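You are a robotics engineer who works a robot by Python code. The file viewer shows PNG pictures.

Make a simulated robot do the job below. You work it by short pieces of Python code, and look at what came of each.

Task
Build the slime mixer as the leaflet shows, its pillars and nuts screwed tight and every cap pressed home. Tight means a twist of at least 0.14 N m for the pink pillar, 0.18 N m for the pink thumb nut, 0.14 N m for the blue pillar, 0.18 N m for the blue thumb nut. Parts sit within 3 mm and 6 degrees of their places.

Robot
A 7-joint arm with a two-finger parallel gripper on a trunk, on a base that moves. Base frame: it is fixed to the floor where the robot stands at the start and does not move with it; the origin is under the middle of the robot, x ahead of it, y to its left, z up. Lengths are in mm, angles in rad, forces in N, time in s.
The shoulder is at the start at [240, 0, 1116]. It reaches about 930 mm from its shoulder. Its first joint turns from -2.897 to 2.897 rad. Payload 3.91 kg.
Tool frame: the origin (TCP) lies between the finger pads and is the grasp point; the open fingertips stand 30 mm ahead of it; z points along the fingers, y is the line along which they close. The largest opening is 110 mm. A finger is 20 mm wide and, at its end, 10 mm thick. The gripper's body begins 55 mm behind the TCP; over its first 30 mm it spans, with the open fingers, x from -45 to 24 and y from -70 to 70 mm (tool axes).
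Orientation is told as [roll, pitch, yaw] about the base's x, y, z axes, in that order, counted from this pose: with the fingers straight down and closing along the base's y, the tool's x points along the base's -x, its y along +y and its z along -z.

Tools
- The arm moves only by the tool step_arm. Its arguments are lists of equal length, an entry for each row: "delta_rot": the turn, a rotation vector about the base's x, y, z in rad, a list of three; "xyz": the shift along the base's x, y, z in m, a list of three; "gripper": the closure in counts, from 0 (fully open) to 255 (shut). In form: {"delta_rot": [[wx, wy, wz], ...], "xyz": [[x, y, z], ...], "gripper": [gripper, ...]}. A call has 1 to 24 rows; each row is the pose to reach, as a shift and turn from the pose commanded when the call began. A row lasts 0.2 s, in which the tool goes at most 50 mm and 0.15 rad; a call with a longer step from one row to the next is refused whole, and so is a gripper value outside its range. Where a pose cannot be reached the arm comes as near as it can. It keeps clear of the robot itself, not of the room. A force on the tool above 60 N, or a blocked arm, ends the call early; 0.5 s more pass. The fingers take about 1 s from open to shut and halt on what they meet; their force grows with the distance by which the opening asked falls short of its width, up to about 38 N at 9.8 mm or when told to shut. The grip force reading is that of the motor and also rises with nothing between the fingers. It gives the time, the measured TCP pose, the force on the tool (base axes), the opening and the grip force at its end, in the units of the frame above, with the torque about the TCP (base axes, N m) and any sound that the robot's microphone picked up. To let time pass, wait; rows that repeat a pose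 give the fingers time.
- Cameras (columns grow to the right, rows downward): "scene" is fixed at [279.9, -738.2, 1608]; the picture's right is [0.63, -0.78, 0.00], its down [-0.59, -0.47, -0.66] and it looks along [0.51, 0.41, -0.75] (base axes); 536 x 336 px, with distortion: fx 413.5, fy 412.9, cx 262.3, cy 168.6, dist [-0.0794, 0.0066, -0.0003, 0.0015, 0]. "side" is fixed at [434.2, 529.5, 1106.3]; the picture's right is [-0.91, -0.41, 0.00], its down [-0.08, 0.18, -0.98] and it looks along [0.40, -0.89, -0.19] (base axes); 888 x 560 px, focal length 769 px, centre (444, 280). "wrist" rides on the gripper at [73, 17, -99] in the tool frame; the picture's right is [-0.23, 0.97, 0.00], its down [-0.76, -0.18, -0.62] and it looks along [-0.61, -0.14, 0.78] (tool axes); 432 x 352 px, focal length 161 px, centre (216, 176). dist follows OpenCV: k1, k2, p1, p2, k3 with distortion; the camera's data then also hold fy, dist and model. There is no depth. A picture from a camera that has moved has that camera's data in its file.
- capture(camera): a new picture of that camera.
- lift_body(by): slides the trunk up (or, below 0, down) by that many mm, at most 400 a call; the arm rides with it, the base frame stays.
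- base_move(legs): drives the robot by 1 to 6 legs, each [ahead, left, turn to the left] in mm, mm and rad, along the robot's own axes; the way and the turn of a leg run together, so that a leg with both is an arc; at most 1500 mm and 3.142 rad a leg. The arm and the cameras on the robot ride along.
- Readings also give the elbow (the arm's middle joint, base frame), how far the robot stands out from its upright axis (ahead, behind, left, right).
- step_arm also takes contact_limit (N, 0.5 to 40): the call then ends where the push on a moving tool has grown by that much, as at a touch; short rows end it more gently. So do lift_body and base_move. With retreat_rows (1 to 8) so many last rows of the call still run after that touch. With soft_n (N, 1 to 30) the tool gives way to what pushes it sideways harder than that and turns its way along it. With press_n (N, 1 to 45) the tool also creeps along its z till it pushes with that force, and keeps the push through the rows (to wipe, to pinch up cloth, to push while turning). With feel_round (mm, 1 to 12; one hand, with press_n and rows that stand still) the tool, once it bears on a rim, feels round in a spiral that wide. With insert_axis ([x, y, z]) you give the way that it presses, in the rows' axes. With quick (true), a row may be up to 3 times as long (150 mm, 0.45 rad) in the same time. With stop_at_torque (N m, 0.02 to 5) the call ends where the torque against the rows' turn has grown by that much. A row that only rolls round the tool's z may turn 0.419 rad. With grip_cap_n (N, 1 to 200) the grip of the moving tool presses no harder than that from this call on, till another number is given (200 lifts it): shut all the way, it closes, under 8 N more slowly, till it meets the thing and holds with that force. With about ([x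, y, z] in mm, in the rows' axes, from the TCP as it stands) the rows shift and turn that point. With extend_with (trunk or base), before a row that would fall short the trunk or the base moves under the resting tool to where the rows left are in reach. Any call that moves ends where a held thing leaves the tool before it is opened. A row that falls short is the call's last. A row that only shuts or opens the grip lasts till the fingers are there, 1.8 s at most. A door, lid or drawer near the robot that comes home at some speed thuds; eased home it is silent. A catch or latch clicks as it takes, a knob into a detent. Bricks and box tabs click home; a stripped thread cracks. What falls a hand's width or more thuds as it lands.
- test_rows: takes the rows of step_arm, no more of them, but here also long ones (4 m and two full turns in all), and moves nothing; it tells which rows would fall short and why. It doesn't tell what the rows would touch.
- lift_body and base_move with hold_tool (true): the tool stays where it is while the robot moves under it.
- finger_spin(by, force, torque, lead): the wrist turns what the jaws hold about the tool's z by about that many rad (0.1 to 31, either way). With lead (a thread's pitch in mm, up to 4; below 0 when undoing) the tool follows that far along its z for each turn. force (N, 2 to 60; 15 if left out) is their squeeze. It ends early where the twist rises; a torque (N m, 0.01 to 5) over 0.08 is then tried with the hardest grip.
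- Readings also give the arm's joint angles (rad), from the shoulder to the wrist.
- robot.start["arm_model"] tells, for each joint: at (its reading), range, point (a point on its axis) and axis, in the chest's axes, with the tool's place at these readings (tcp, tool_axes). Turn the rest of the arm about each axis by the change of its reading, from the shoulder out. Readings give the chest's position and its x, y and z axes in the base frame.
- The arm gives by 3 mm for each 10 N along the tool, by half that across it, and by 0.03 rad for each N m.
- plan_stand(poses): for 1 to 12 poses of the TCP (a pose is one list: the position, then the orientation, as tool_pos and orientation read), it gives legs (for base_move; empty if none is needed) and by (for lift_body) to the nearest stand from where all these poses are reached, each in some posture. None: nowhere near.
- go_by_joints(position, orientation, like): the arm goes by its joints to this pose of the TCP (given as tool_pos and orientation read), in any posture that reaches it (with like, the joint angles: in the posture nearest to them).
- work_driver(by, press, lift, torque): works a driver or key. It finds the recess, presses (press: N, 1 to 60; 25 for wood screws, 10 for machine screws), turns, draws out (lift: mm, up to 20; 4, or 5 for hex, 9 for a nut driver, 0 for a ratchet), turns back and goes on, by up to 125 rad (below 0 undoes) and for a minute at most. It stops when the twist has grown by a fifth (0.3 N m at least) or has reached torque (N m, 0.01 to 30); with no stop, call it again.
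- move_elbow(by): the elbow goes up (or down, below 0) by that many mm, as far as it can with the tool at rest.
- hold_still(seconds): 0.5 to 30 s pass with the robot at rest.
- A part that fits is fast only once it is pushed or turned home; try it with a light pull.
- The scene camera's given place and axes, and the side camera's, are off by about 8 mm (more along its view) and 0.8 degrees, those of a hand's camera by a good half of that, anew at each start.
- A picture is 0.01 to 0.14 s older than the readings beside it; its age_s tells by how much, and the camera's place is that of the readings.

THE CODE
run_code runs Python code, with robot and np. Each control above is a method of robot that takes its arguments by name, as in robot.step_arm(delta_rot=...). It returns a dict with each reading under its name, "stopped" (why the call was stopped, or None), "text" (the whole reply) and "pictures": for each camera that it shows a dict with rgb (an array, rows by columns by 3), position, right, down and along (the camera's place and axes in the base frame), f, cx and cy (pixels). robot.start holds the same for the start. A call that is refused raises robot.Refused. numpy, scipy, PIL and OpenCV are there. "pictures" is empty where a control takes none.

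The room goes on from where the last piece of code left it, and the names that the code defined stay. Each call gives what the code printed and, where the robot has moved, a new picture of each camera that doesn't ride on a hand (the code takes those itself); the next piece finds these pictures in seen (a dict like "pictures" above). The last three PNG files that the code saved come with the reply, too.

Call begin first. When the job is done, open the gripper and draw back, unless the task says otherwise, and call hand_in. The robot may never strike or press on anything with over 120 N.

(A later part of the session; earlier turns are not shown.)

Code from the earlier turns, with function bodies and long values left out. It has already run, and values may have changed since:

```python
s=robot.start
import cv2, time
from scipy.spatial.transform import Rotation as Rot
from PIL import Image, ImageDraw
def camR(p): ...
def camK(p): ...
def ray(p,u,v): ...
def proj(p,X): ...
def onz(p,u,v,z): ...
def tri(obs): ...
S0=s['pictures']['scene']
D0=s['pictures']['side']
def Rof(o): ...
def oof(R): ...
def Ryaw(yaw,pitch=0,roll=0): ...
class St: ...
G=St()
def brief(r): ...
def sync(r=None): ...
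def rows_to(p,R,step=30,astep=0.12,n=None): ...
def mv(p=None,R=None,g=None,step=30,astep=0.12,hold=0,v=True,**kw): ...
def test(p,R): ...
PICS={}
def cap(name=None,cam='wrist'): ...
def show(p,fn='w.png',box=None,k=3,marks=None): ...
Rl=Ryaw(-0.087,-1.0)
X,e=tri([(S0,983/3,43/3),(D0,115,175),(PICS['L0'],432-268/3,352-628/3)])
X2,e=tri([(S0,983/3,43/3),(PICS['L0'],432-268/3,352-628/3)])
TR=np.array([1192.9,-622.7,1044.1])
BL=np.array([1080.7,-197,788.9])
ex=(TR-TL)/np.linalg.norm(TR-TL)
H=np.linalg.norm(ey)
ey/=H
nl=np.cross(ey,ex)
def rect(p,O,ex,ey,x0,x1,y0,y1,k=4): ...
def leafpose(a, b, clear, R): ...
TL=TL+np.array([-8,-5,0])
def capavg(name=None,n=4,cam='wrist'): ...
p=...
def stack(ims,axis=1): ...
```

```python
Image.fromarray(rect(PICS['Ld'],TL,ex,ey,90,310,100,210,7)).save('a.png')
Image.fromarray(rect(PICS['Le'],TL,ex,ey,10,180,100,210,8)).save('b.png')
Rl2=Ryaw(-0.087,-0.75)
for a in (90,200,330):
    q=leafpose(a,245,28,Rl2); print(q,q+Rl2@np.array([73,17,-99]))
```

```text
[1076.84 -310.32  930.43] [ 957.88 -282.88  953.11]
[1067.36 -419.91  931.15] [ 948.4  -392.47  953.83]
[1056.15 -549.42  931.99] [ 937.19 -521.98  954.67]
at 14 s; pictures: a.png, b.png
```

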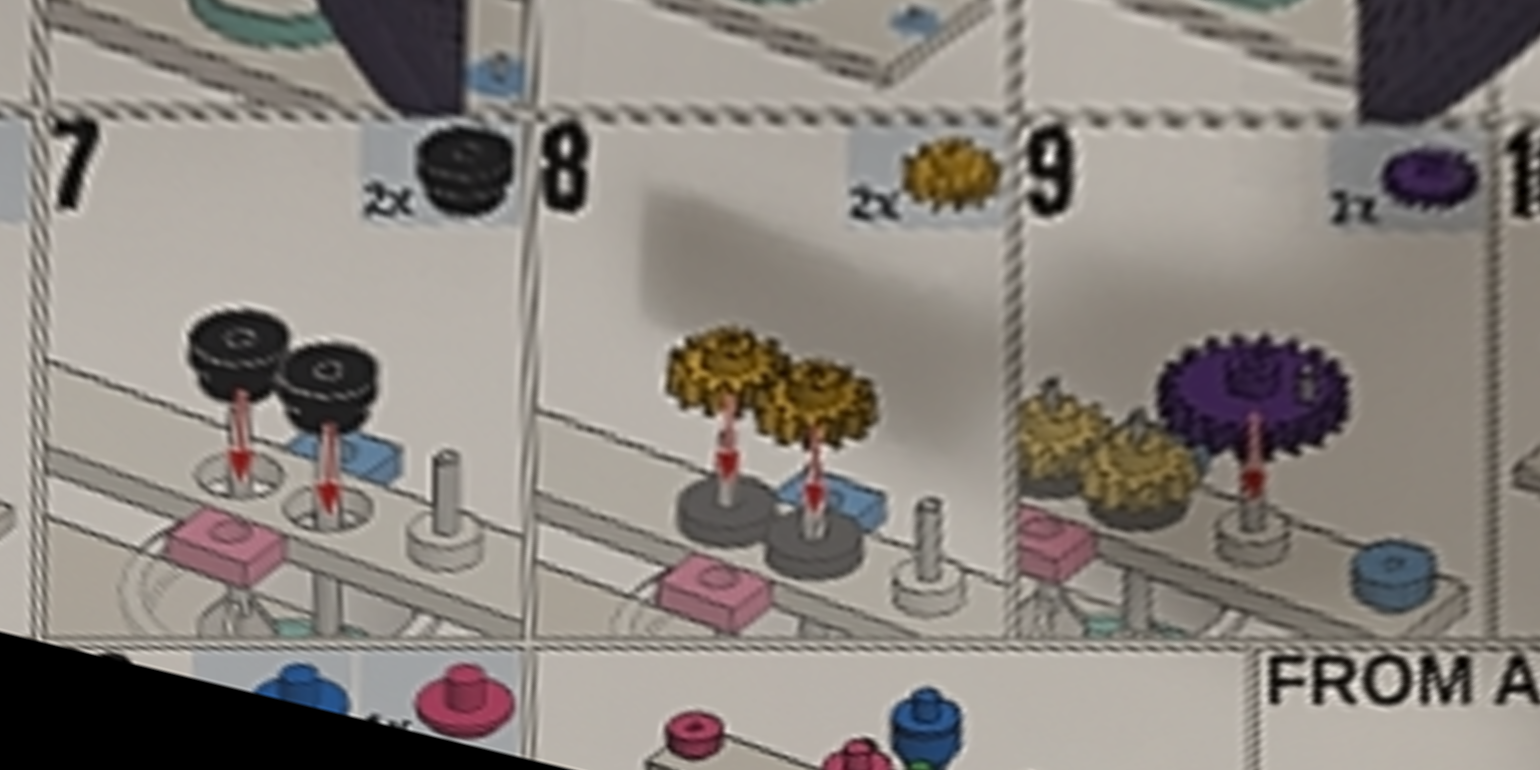

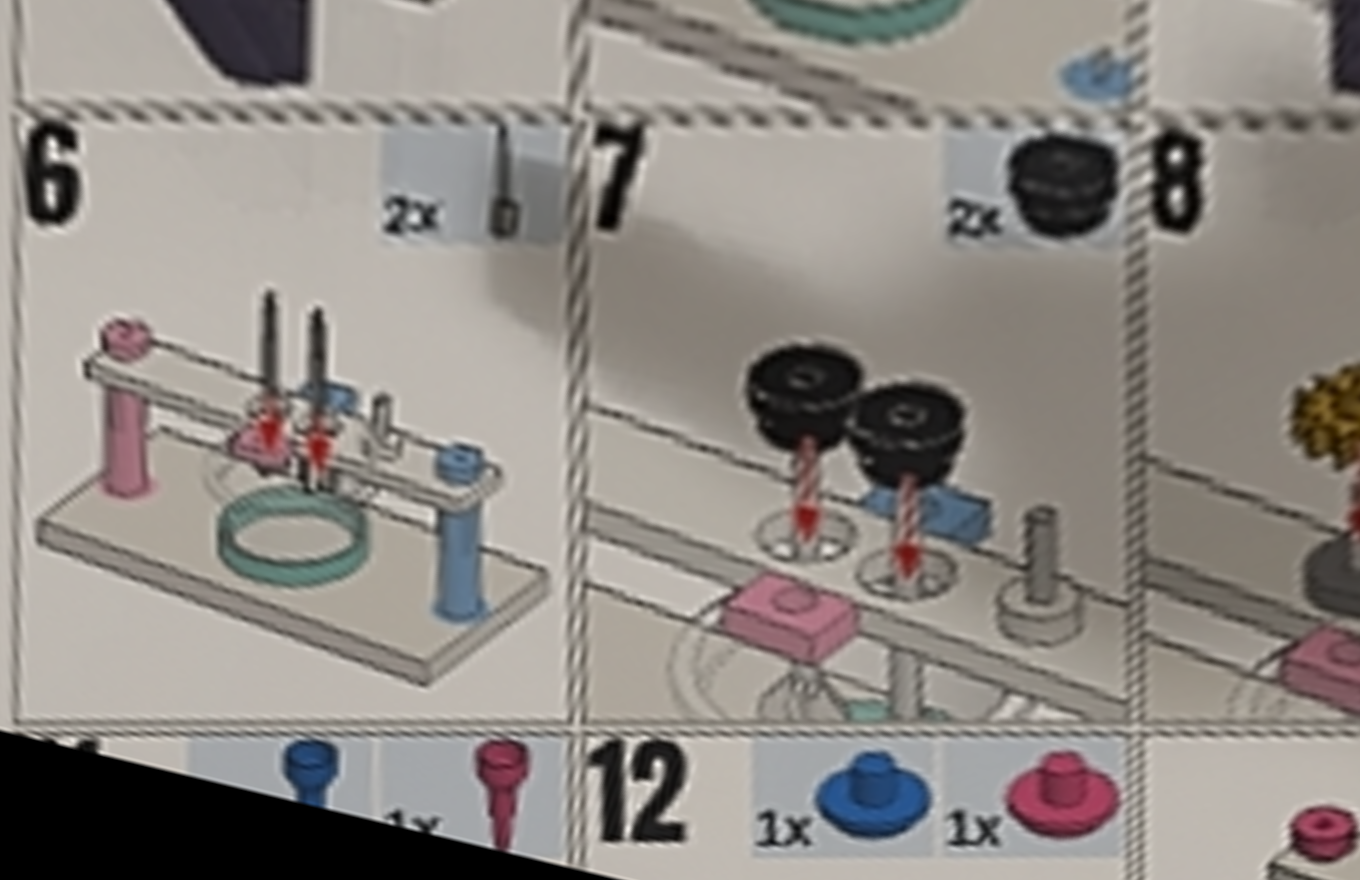

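```python
for nm,a in (('Lf',90),('Lg',215),('Lh',335)):
    q=leafpose(a,255,28,Rl2); mv(q,Rl2); p=capavg(nm)
Image.fromarray(rect(PICS['Lf'],TL,ex,ey,10,180,180,285,8)).save('a.png')
Image.fromarray(rect(PICS['Lg'],TL,ex,ey,155,285,180,285,10)).save('b.png')
Image.fromarray(rect(PICS['Lh'],TL,ex,ey,265,400,180,285,10)).save('c.png')
```

```text
tool_pos=[1075.0, -307.9, 921.4] orientation=[-0.006, -0.751, -0.085] ft_force=[0.3, -0.1, 0.6] torque=[0.0, 0.0, -0.01] grip_width=109.9 finger_force=0.1 j7=2.225 | joints allow a turn about the tool's z of: [1.222, -6.109]  err [ 3.21  2.04 -0.41]
tool_pos=[1060.6, -431.7, 924.1] orientation=[-0.006, -0.75, -0.086] ft_force=[-0.7, 1.1, -0.2] torque=[-0.02, 0.0, 0.0] grip_width=109.9 finger_force=0.0 j7=1.96 | joints allow a turn about the tool's z of: [1.571, -5.76]  err [-0.41  2.77  1.47]
tool_pos=[1051.8, -554.6, 924.7] orientation=[-0.005, -0.752, -0.083] ft_force=[-1.6, -0.1, 0.0] torque=[-0.01, 0.0, 0.0] grip_width=109.9 finger_force=0.1 j7=1.787 | joints allow a turn about the tool's z of: [1.571, -5.411]  err [ 1.14 -0.58  1.29]
at 18 s; pictures: scene, side, a.png, b.png, c.png
```

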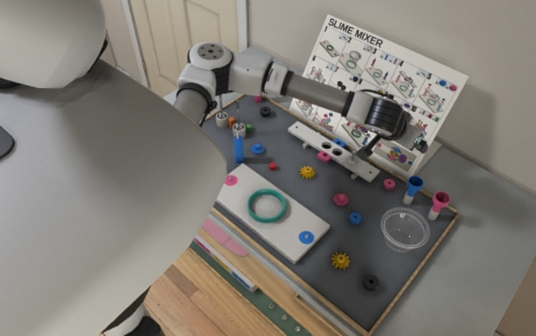

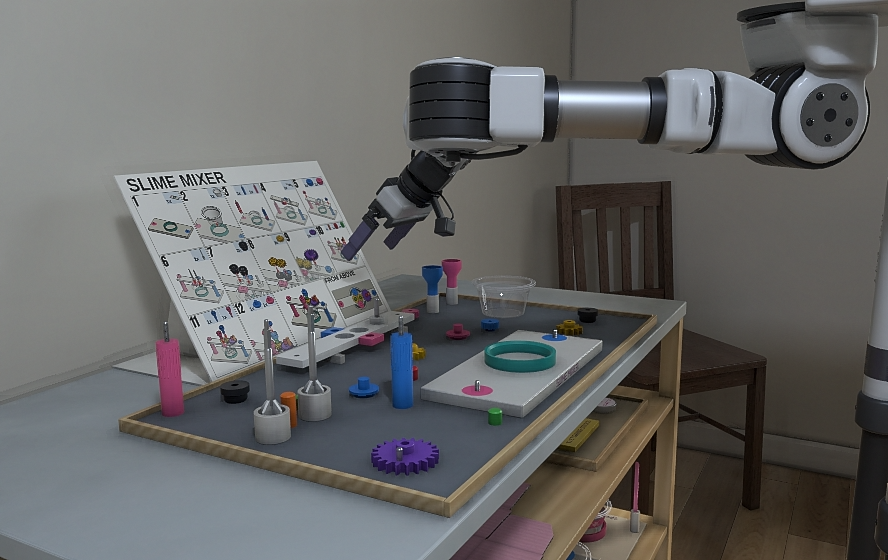

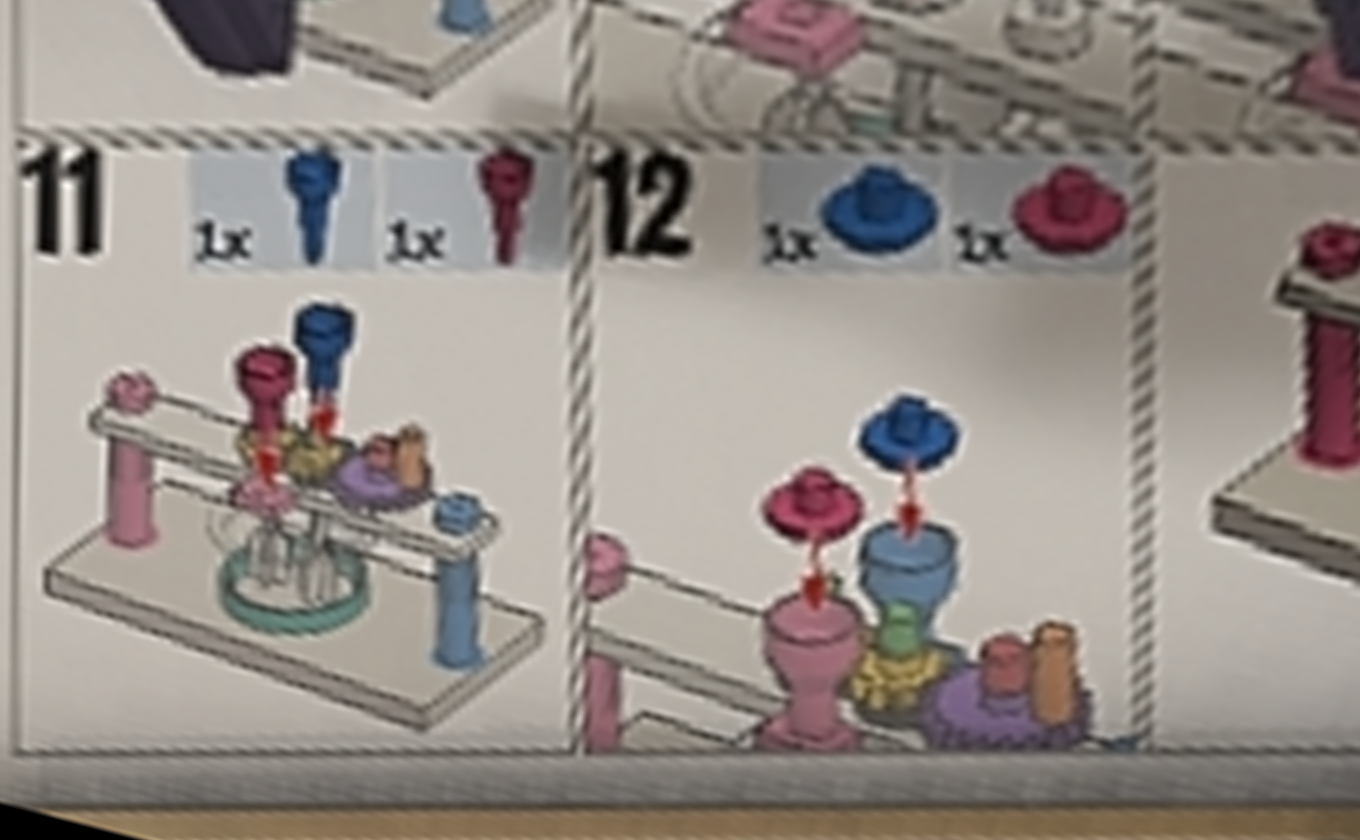

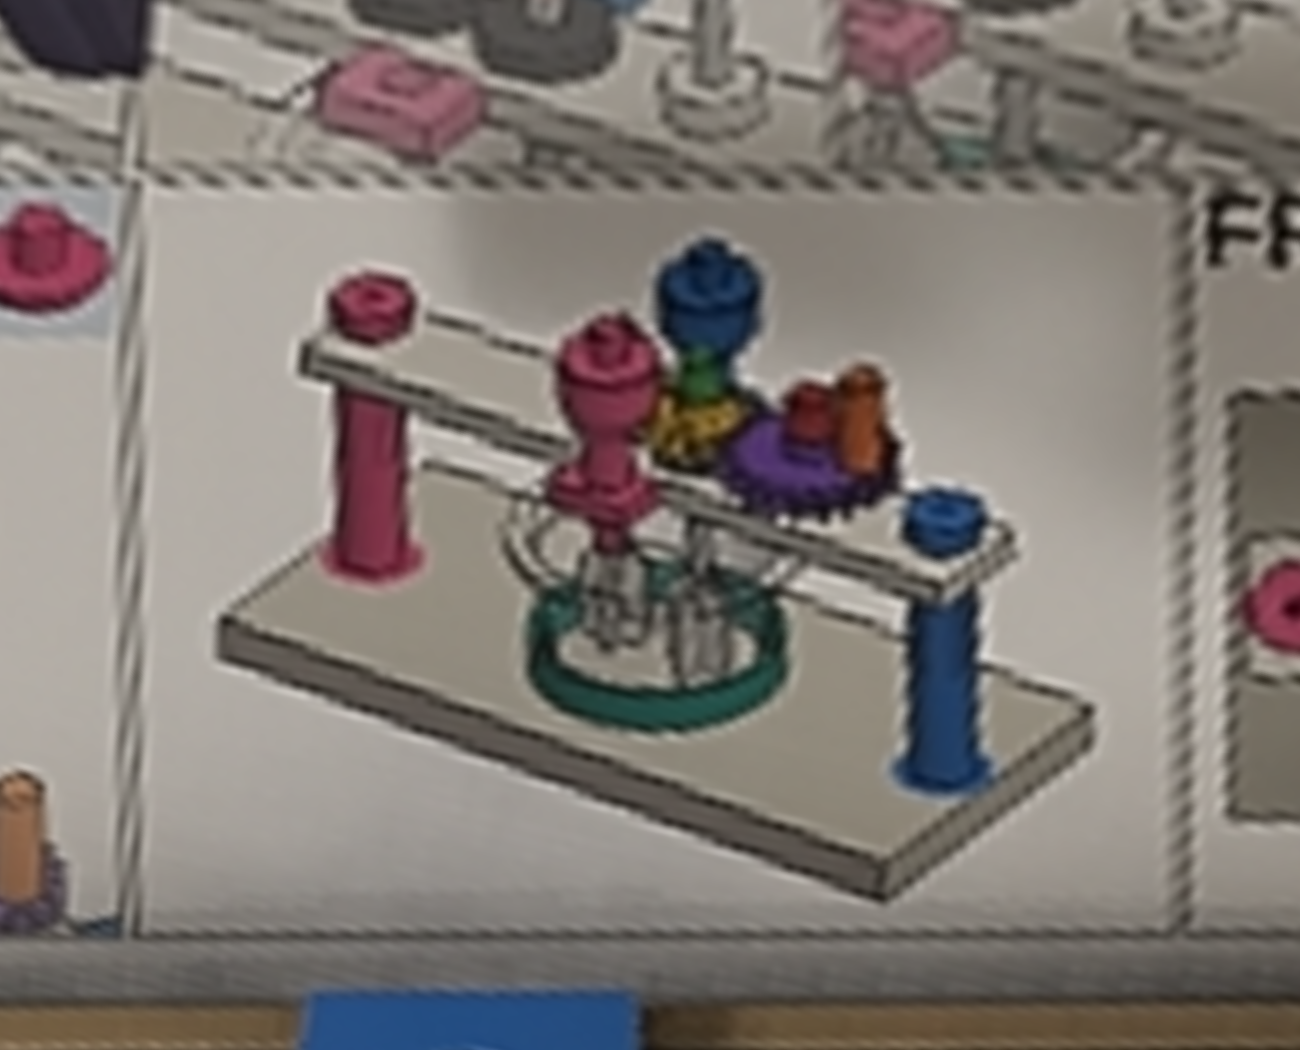

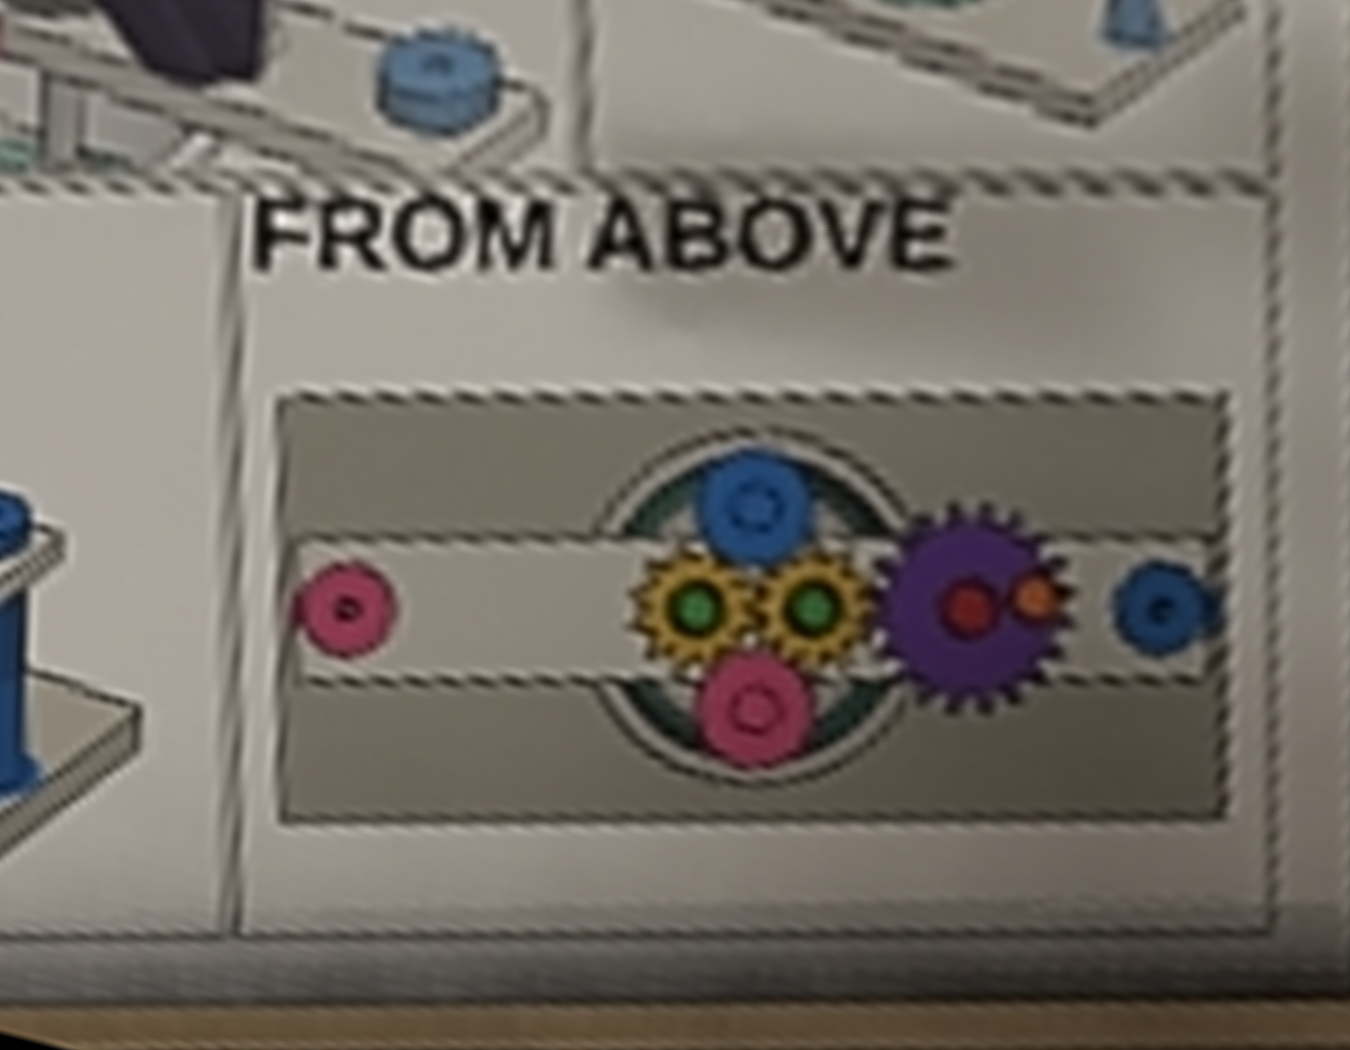

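```python
TH=-0.087
_cap=cap
def cap(name=None,cam='wrist'):
    p=_cap(name,cam); p['joints']=np.array(G.last['joint angles']); p['chest']=np.array(G.last['chest position']); return p
mv([980,-540,1020],Rl2)
mv([960,-560,1000],Ryaw(TH))
p=capavg('V0'); show(np.rot90(p['rgb'][:215],2),'a.png',k=3.5)
print(G.last['text'])
mv([960,-220,1000],Ryaw(TH))
p=capavg('V1'); show(np.rot90(p['rgb'][:215],2),'b.png',k=3.5)
mv([800,-385,960],Ryaw(TH))
p=capavg('V2'); show(np.rot90(p['rgb'][:215],2),'c.png',k=3.5)
print(G.last['text'])
```

```text
tool_pos=[977.7, -539.9, 1019.1] orientation=[-0.008, -0.753, -0.087] ft_force=[0.2, 1.5, 0.1] torque=[-0.01, 0.0, 0.0] grip_width=109.9 finger_force=0.0 j7=1.744 | joints allow a turn about the tool's z of: [1.396, -5.411]  err [-2.3  0.1 -0.9]
tool_pos=[960.1, -560.1, 1001.0] orientation=[-0.007, 0.0, -0.085] ft_force=[0.2, 1.1, -0.1] torque=[0.02, 0.01, -0.04] grip_width=109.9 finger_force=0.1 j7=2.1 | joints allow a turn about the tool's z of: [0.873, -5.236]  err [ 0.1 -0.1  1. ]
clock: 21.3
tool_pos: [960.1, -560.1, 1001.0]
orientation: [-0.007, 0.0, -0.085]
ft_force: [0.2, 1.1, -0.1]
torque: [0.02, 0.01, -0.04]
grip_width: 109.9
finger_force: 0.1
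joint angles: [-0.475, 1.721, 1.477, 1.588, 1.414, 1.656, 2.1]
elbow: [776.6, -249.0, 1166.1]
joints allow a turn about the tool's z of: [0.873, -5.236]
trunk travel left (down, up): [-625.0, 57.0]
robot x, y, heading: [205.1, -380.0, -0.008]
stands out: [806.0, 340.0, 340.0, 340.0]
chest position: [343.3, -379.3, 1110.0]
chest axes: [[1.0, -0.0028, 0.0001], [0.0028, 1.0, -0.0002], [-0.0001, 0.0002, 1.0]]
tool_pos=[961.4, -220.0, 1001.1] orientation=[-0.007, -0.001, -0.085] ft_force=[0.4, 0.5, -0.1] torque=[0.0, 0.0, 0.06] grip_width=109.9 finger_force=0.1 j7=2.716 | joints allow a turn about the tool's z of: [0.175, -5.76]  err [1.4 0.  1.1]
tool_pos=[798.7, -385.5, 958.9] orientation=[-0.006, -0.003, -0.086] ft_force=[-0.1, 0.1, -0.1] torque=[0.01, 0.0, 0.03] grip_width=109.9 finger_force=0.1 j7=2.061 | joints allow a turn about the tool's z of: [0.873, -5.061]  err [-1.3 -0.5 -1.1]
clock: 26.3
tool_pos: [798.7, -385.5, 958.9]
orientation: [-0.006, -0.003, -0.086]
ft_force: [-0.1, 0.1, -0.1]
torque: [0.01, 0.0, 0.03]
grip_width: 109.9
finger_force: 0.1
joint angles: [-1.141, 1.642, 1.442, 2.297, 1.431, 1.614, 2.061]
elbow: [625.9, -68.2, 1143.4]
joints allow a turn about the tool's z of: [0.873, -5.061]
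trunk travel left (down, up): [-625.0, 57.0]
robot x, y, heading: [205.2, -380.0, -0.008]
stands out: [643.0, 340.0, 374.0, 340.0]
chest position: [342.7, -379.2, 1112.6]
chest axes: [[1.0, -0.0028, 0.0], [0.0028, 1.0, -0.0002], [0.0, 0.0002, 1.0]]
at 26 s; pictures: scene, side, a.png, b.png, c.png
```

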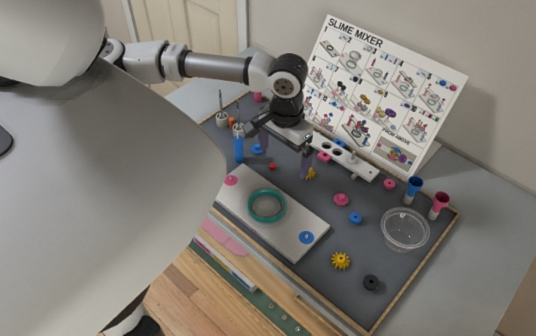

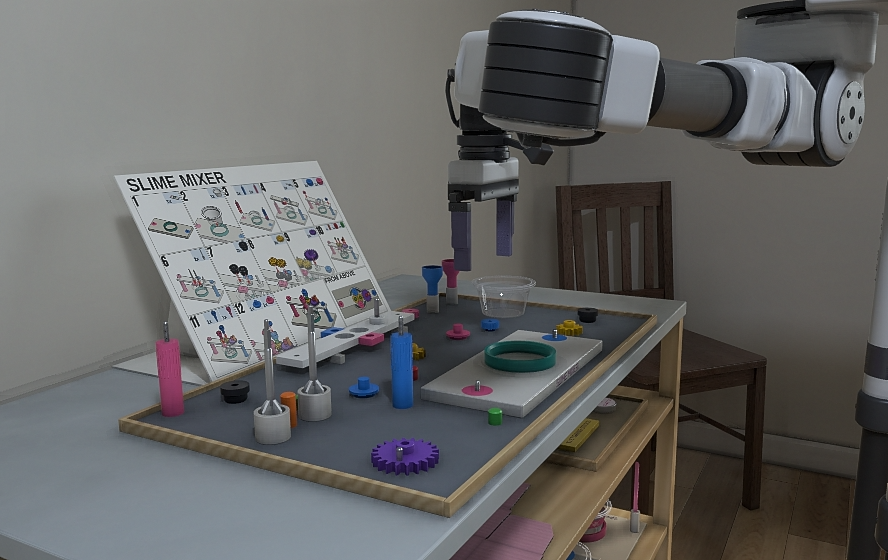

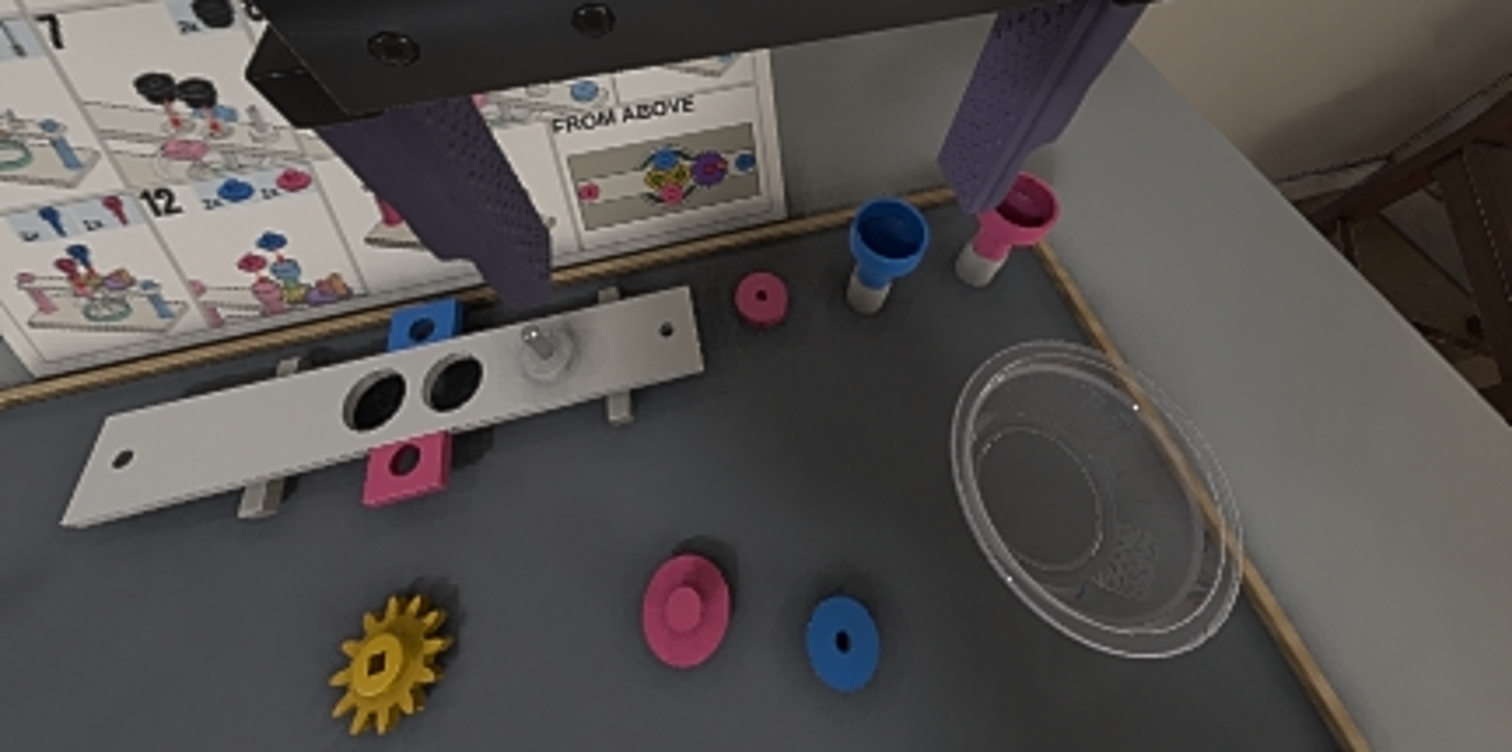

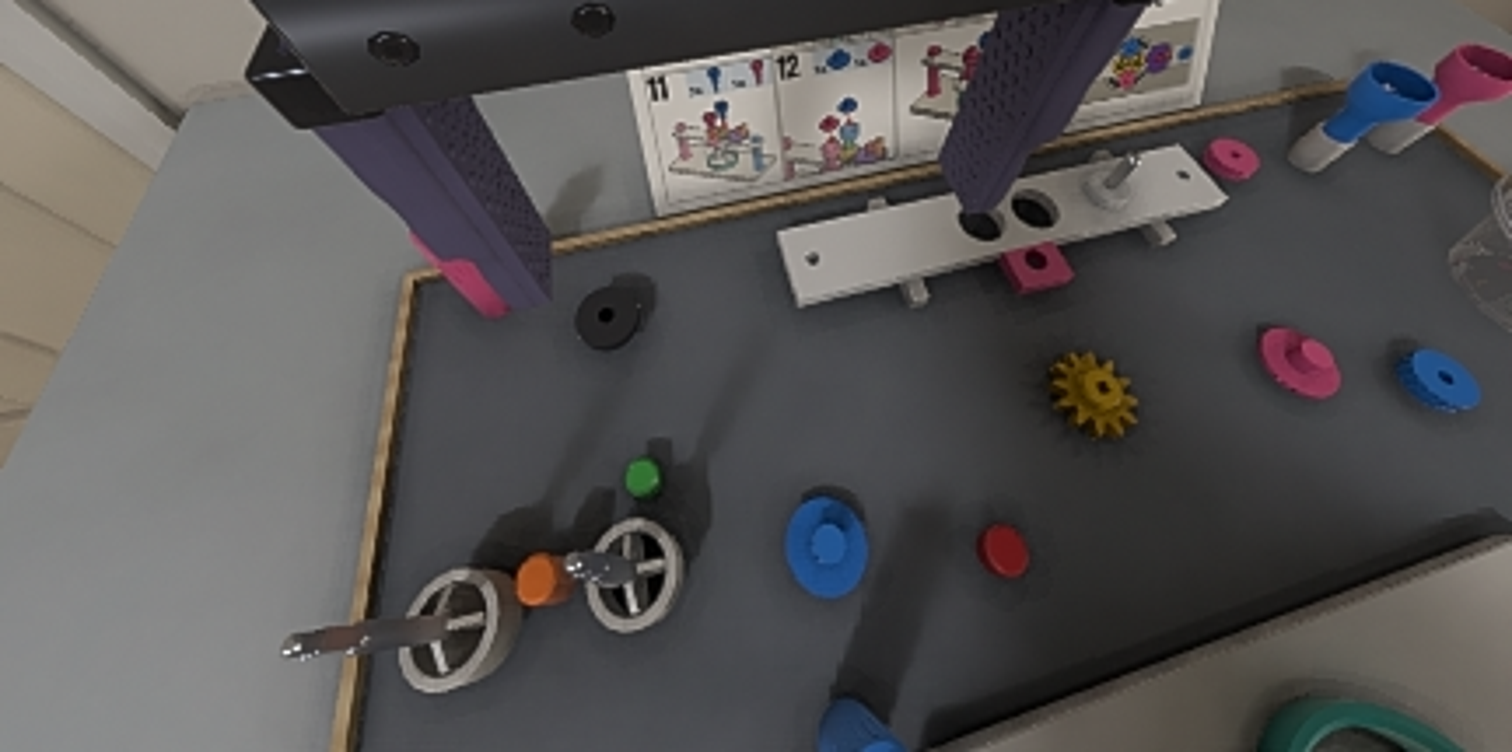

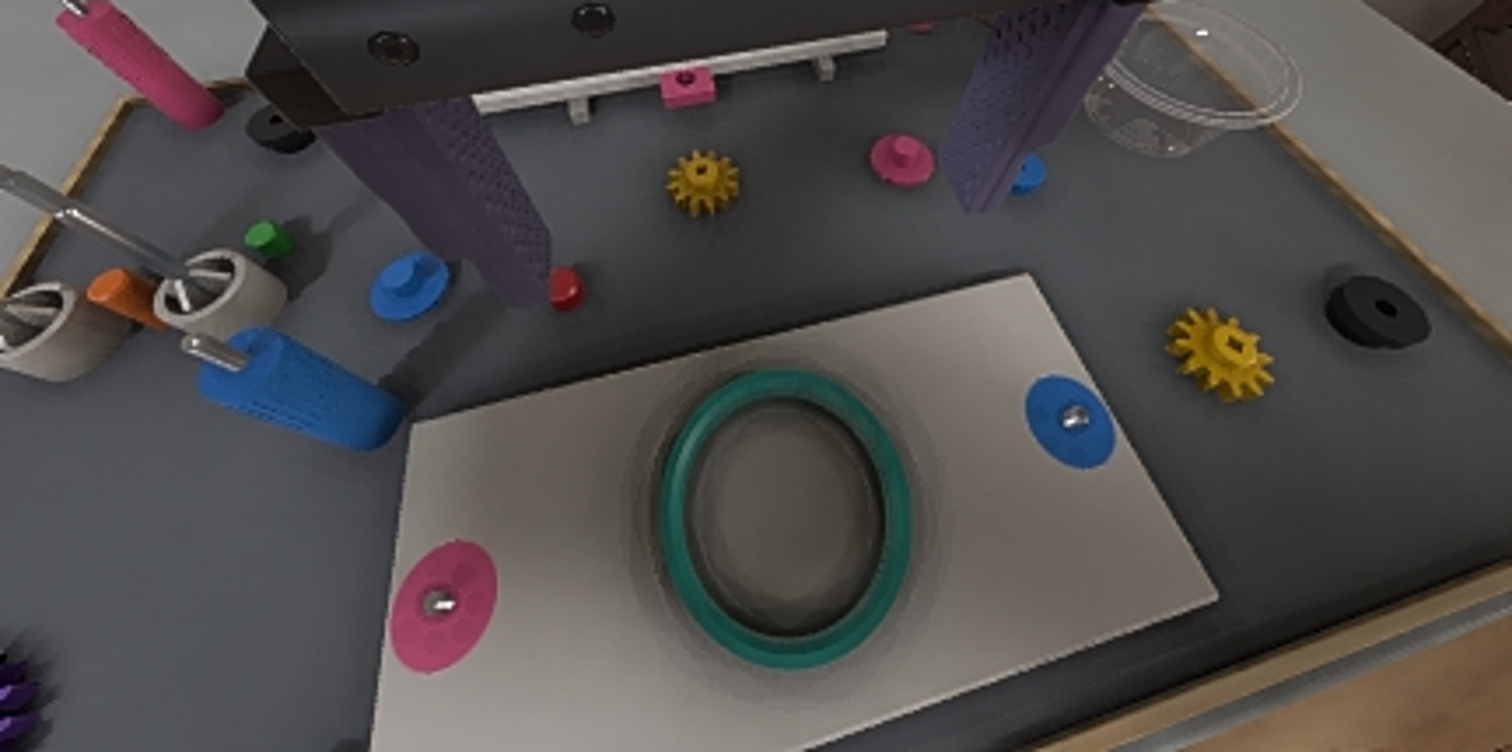

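```python
# remove the steady roll offset between my tracked command and the readings
G.R=Rot.from_rotvec([-0.005,0,0]).as_matrix()@G.R
CAL=[]
for i,(yaw,z,dx,dy) in enumerate([(0,940,20,0),(0,865,10,0),(0.8,880,10,-20),(1.57,865,0,0),(1.57,950,0,20),(2.4,900,0,0),(3.14,865,0,0),(3.14,950,-10,0),(3.9,900,0,-20),(4.6,865,0,-20),(4.6,950,0,-20)]):
    mv([735+dx,-385+dy,z],Ryaw(TH+yaw),hold=1); p=capavg('C%d'%i,3); CAL.append(p)
ims=[p['rgb'][:215] for p in CAL]+[CAL[0]['rgb'][:215]*0]
Image.fromarray(np.concatenate([np.concatenate(ims[i*3:i*3+3],1) for i in range(4)],0)).save('a.png')
```

```text
tool_pos=[754.3, -384.7, 939.9] orientation=[0.0, 0.005, -0.087] ft_force=[0.6, -0.2, -0.4] torque=[-0.02, 0.0, -0.01] grip_width=109.9 finger_force=0.0 j7=1.993 | joints allow a turn about the tool's z of: [0.873, -5.061]  err [-0.7  0.3 -0.1]
tool_pos=[745.6, -383.7, 863.9] orientation=[0.0, 0.005, -0.087] ft_force=[0.2, 0.2, -0.5] torque=[0.01, 0.0, -0.02] grip_width=109.9 finger_force=0.1 j7=1.979 | joints allow a turn about the tool's z of: [1.047, -5.061]  err [ 0.6  1.3 -1.1]
tool_pos=[745.7, -404.7, 879.6] orientation=[0.003, 0.001, 0.717] ft_force=[0.0, 1.2, 0.5] torque=[0.0, -0.02, 0.0] grip_width=109.9 finger_force=0.1 j7=1.115 | joints allow a turn about the tool's z of: [1.92, -4.189]  err [ 0.7  0.3 -0.4]
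tool_pos=[735.8, -382.9, 864.2] orientation=[0.004, 0.004, 1.482] ft_force=[0.0, 1.0, 0.5] torque=[-0.02, -0.02, -0.02] grip_width=109.9 finger_force=0.0 j7=0.412 | joints allow a turn about the tool's z of: [2.618, -3.491]  err [ 0.8  2.1 -0.8]
tool_pos=[733.6, -365.1, 949.5] orientation=[0.002, 0.006, 1.482] ft_force=[-1.0, 0.0, 0.8] torque=[0.0, 0.01, 0.01] grip_width=109.9 finger_force=0.0 j7=0.452 | joints allow a turn about the tool's z of: [2.443, -3.491]  err [-1.4 -0.1 -0.5]
tool_pos=[735.2, -384.7, 898.1] orientation=[0.003, 0.0, 2.322] ft_force=[0.2, 0.6, 0.0] torque=[-0.03, 0.0, 0.0] grip_width=109.9 finger_force=0.1 j7=-0.445 | joints allow a turn about the tool's z of: [3.316, -2.618]  err [ 0.2  0.3 -1.9]
tool_pos=[735.5, -384.3, 862.6] orientation=[0.002, 0.001, 3.06] ft_force=[-0.6, 0.6, 0.5] torque=[0.02, -0.01, 0.0] grip_width=109.9 finger_force=0.0 j7=-1.173 | joints allow a turn about the tool's z of: [4.189, -1.92]  err [ 0.5  0.7 -2.4]
tool_pos=[725.1, -383.4, 949.1] orientation=[0.002, -0.001, 3.057] ft_force=[0.5, 0.0, 0.1] torque=[-0.02, 0.02, 0.02] grip_width=109.9 finger_force=0.0 j7=-1.204 | joints allow a turn about the tool's z of: [4.189, -1.745]  err [ 0.1  1.6 -0.9]
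tool_pos=[736.4, -402.9, 898.3] orientation=[0.003, 0.005, -2.466] ft_force=[0.1, -0.7, -0.7] torque=[-0.01, 0.02, -0.02] grip_width=109.9 finger_force=0.2 j7=-2.011 | joints allow a turn about the tool's z of: [4.887, -0.873]  err [ 1.4  2.1 -1.7]
tool_pos=[736.9, -403.5, 864.6] orientation=[-0.001, 0.003, -1.767] ft_force=[-0.9, 0.0, -0.3] torque=[0.01, 0.02, 0.0] grip_width=109.9 finger_force=0.1 j7=-2.698 | joints allow a turn about the tool's z of: [5.585, -0.349]  err [ 1.9  1.5 -0.4]
tool_pos=[738.1, -403.6, 950.6] orientation=[0.004, 0.005, -1.77] ft_force=[-0.1, -0.5, -0.5] torque=[0.01, 0.0, 0.0] grip_width=109.9 finger_force=0.0 j7=-2.707 | joints allow a turn about the tool's z of: [5.585, -0.349]  err [3.1 1.4 0.6]
at 42 s; pictures: scene, side, a.png
```

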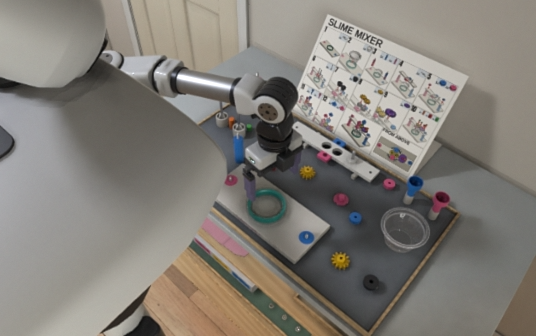

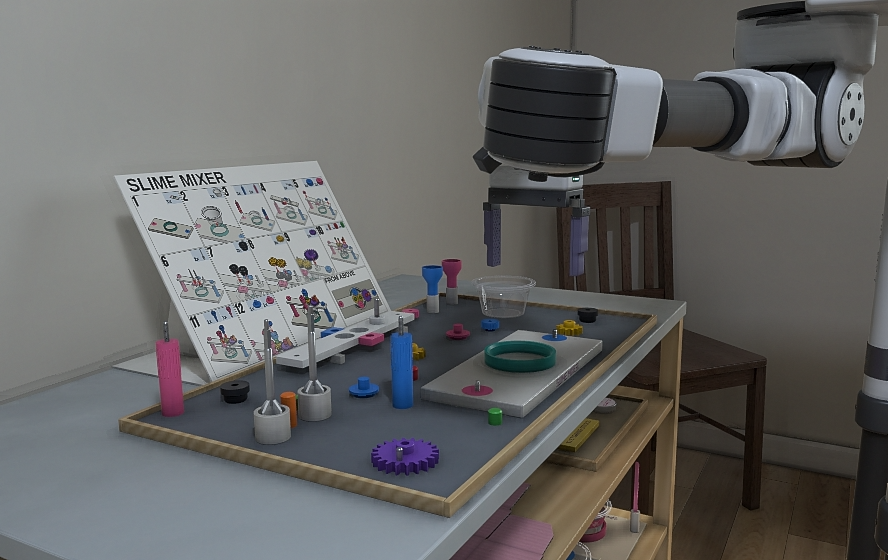

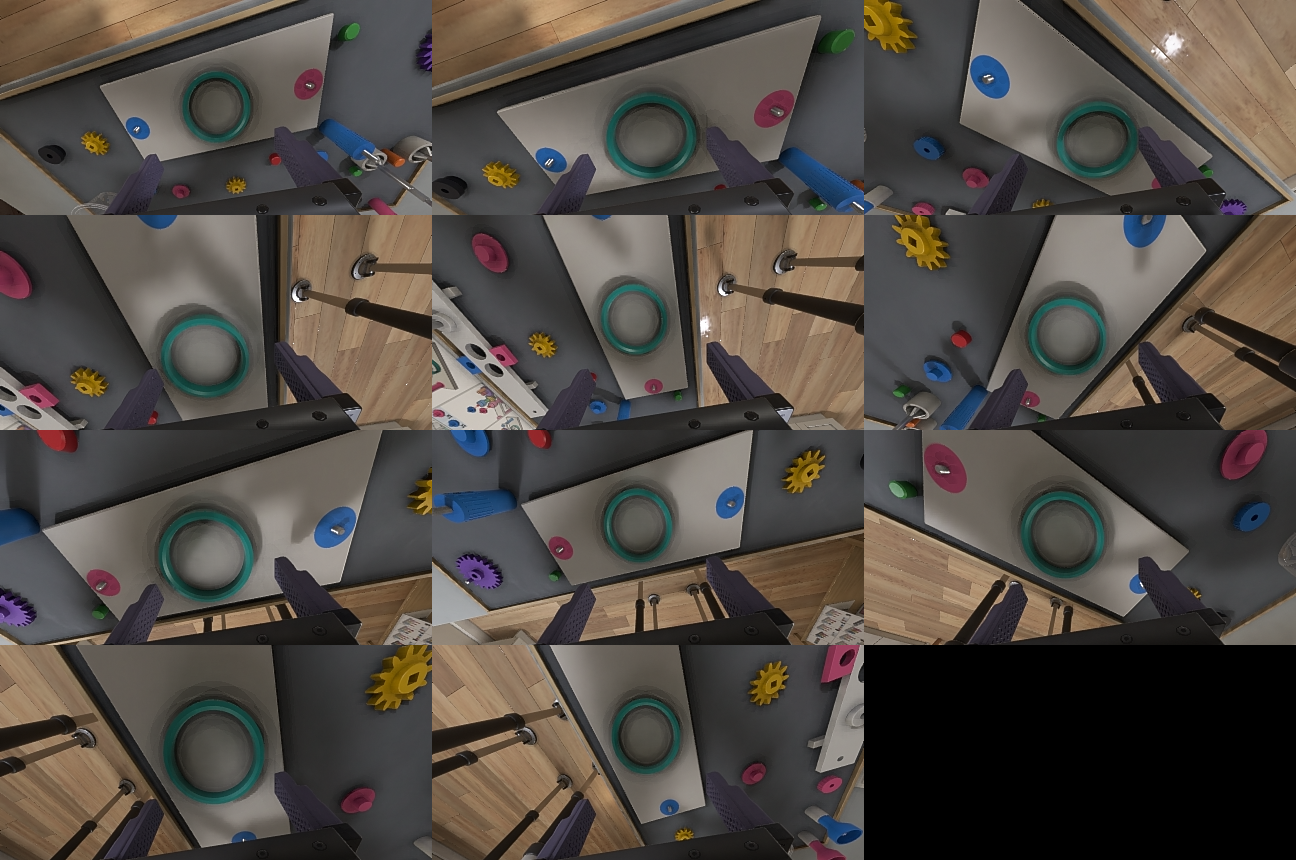

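```python
Image.fromarray(CAL[1]['rgb'][40:200,160:400]).resize((240*6,160*6),Image.NEAREST).save('a.png')
# nominal camera in tool frame from the readings
Ts=[];Rs=[]
for k,p in PICS.items():
    Rt=Rof(p['tool_o']); Ts.append(Rt.T@(p['position']-p['tool_pos'])); Rs.append(camR(p)@Rt)
Ts=np.array(Ts);print(Ts.mean(0),Ts.std(0)); Rc0=Rot.from_matrix(np.array(Rs)).mean().as_matrix(); print(np.round(Rc0,4).tolist(),np.array(Rs).std(0).max())
AM=s['arm_model']
def fk(q):
    T=np.eye(4)
    for i in range(7):
        a=np.array(AM['axis'][i]);a/=np.linalg.norm(a);pt=np.array(AM['point'][i]);R=Rot.from_rotvec(a*(q[i]-AM['at'][i])).as_matrix()
        M=np.eye(4);M[:3,:3]=R;M[:3,3]=pt-R@pt;T=T@M
    return T[:3,:3]@np.array(AM['tcp'])+T[:3,3],T[:3,:3]@np.array(AM['tool_axes']).T
Rch=Rot.from_rotvec([0,0,-0.0028]).as_matrix()
for k,p in PICS.items():
    if 'joints' in p:
        P,R=fk(p['joints']);P=Rch@P+[343,-379.2,0];R=Rch@R
        print(k,P-p['cmd_p'],p['chest'],p['tool_pos']-p['cmd_p'],1000*Rot.from_matrix(R@p['cmd_R'].T).as_rotvec(),1000*Rot.from_matrix(Rof(p['tool_o'])@p['cmd_R'].T).as_rotvec())
import importlib
for m in ('skimage','matplotlib','numba'):
    print(m,importlib.util.find_spec(m) is not None)
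```

```text
[ 73.03  17.34 -98.73] [0.6  0.85 0.72]
[[-0.2276, 0.9738, -0.0004], [-0.7619, -0.1783, -0.6227], [-0.6064, -0.1414, 0.7825]] 0.0015408518998971954
V0 [   -0.5      0.72 -1110.11] [ 343.3 -379.3 1110. ] [ 0.1 -0.1  1. ] [-6.33  1.72 -1.66] [-6.97  0.6   2.  ]
V1 [    1.49    -0.18 -1110.13] [ 342.7 -379.4 1112.5] [1.4 0.  1.1] [-7.04  1.05  0.12] [-7.06 -0.4   2.  ]
V2 [   -1.18    -1.17 -1112.52] [ 342.7 -379.2 1112.6] [-1.3 -0.5 -1.1] [-5.28 -1.29  0.66] [-6.24 -2.47  0.99]
C0 [    0.07     1.62 -1115.04] [ 342.3 -379.6 1115.2] [-0.7  0.3 -0.1] [1.48 3.97 1.62] [0.43 4.98 0.  ]
C1 [   -0.26     1.44 -1115.22] [ 342.1 -379.6 1115.3] [ 0.6  1.3 -1.1] [ 1.24  5.06 -0.94] [0.43 4.98 0.  ]
C2 [    0.37     0.97 -1116.78] [ 341.8 -379.3 1114.6] [ 0.7  0.3 -0.4] [1.23 5.48 4.1 ] [1.61 2.72 4.  ]
C3 [    0.75     1.51 -1114.27] [ 342.4 -378.5 1112.4] [ 0.8  2.1 -0.8] [-3.52  4.28 -1.12] [-3.63  4.34 -1.01]
C4 [   -1.43     0.13 -1110.76] [ 342.6 -379.3 1109.3] [-1.4 -0.1 -0.5] [-5.84  1.53 -2.54] [-5.8   2.52 -1.01]
C5 [   -0.17     0.99 -1100.85] [ 341.7 -378.6 1100.3] [ 0.2  0.3 -1.9] [-1.19  5.51  6.83] [-2.04  2.2   9.  ]
C6 [    1.04     1.52 -1106.75] [ 343.1 -379.5 1104.7] [ 0.5  0.7 -2.4] [-2.59 -0.08  7.21] [-2.08 -0.83  7.  ]
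C7 [   -0.59     0.85 -1104.97] [ 343.1 -379.5 1104.7] [ 0.1  1.6 -0.9] [-3.04 -0.54  2.54] [-1.91  1.17  4.  ]
C8 [    1.29     1.27 -1107.44] [ 342.8 -378.4 1106.8] [ 1.4  2.1 -1.7] [ 2.44 -3.16  4.91] [ 0.77 -5.78  4.18]
C9 [    1.91     1.15 -1111.65] [ 342.2 -379.1 1111.2] [ 1.9  1.5 -0.4] [ 2.68 -1.21  2.9 ] [3.14 0.39 3.19]
C10 [    3.22     2.03 -1110.07] [ 342.3 -379.1 1111.1] [3.1 1.4 0.6] [ 3.1  -3.03  1.01] [ 4.11 -4.91  0.18]
skimage False
matplotlib False
numba False
at 42 s; pictures: a.png
```

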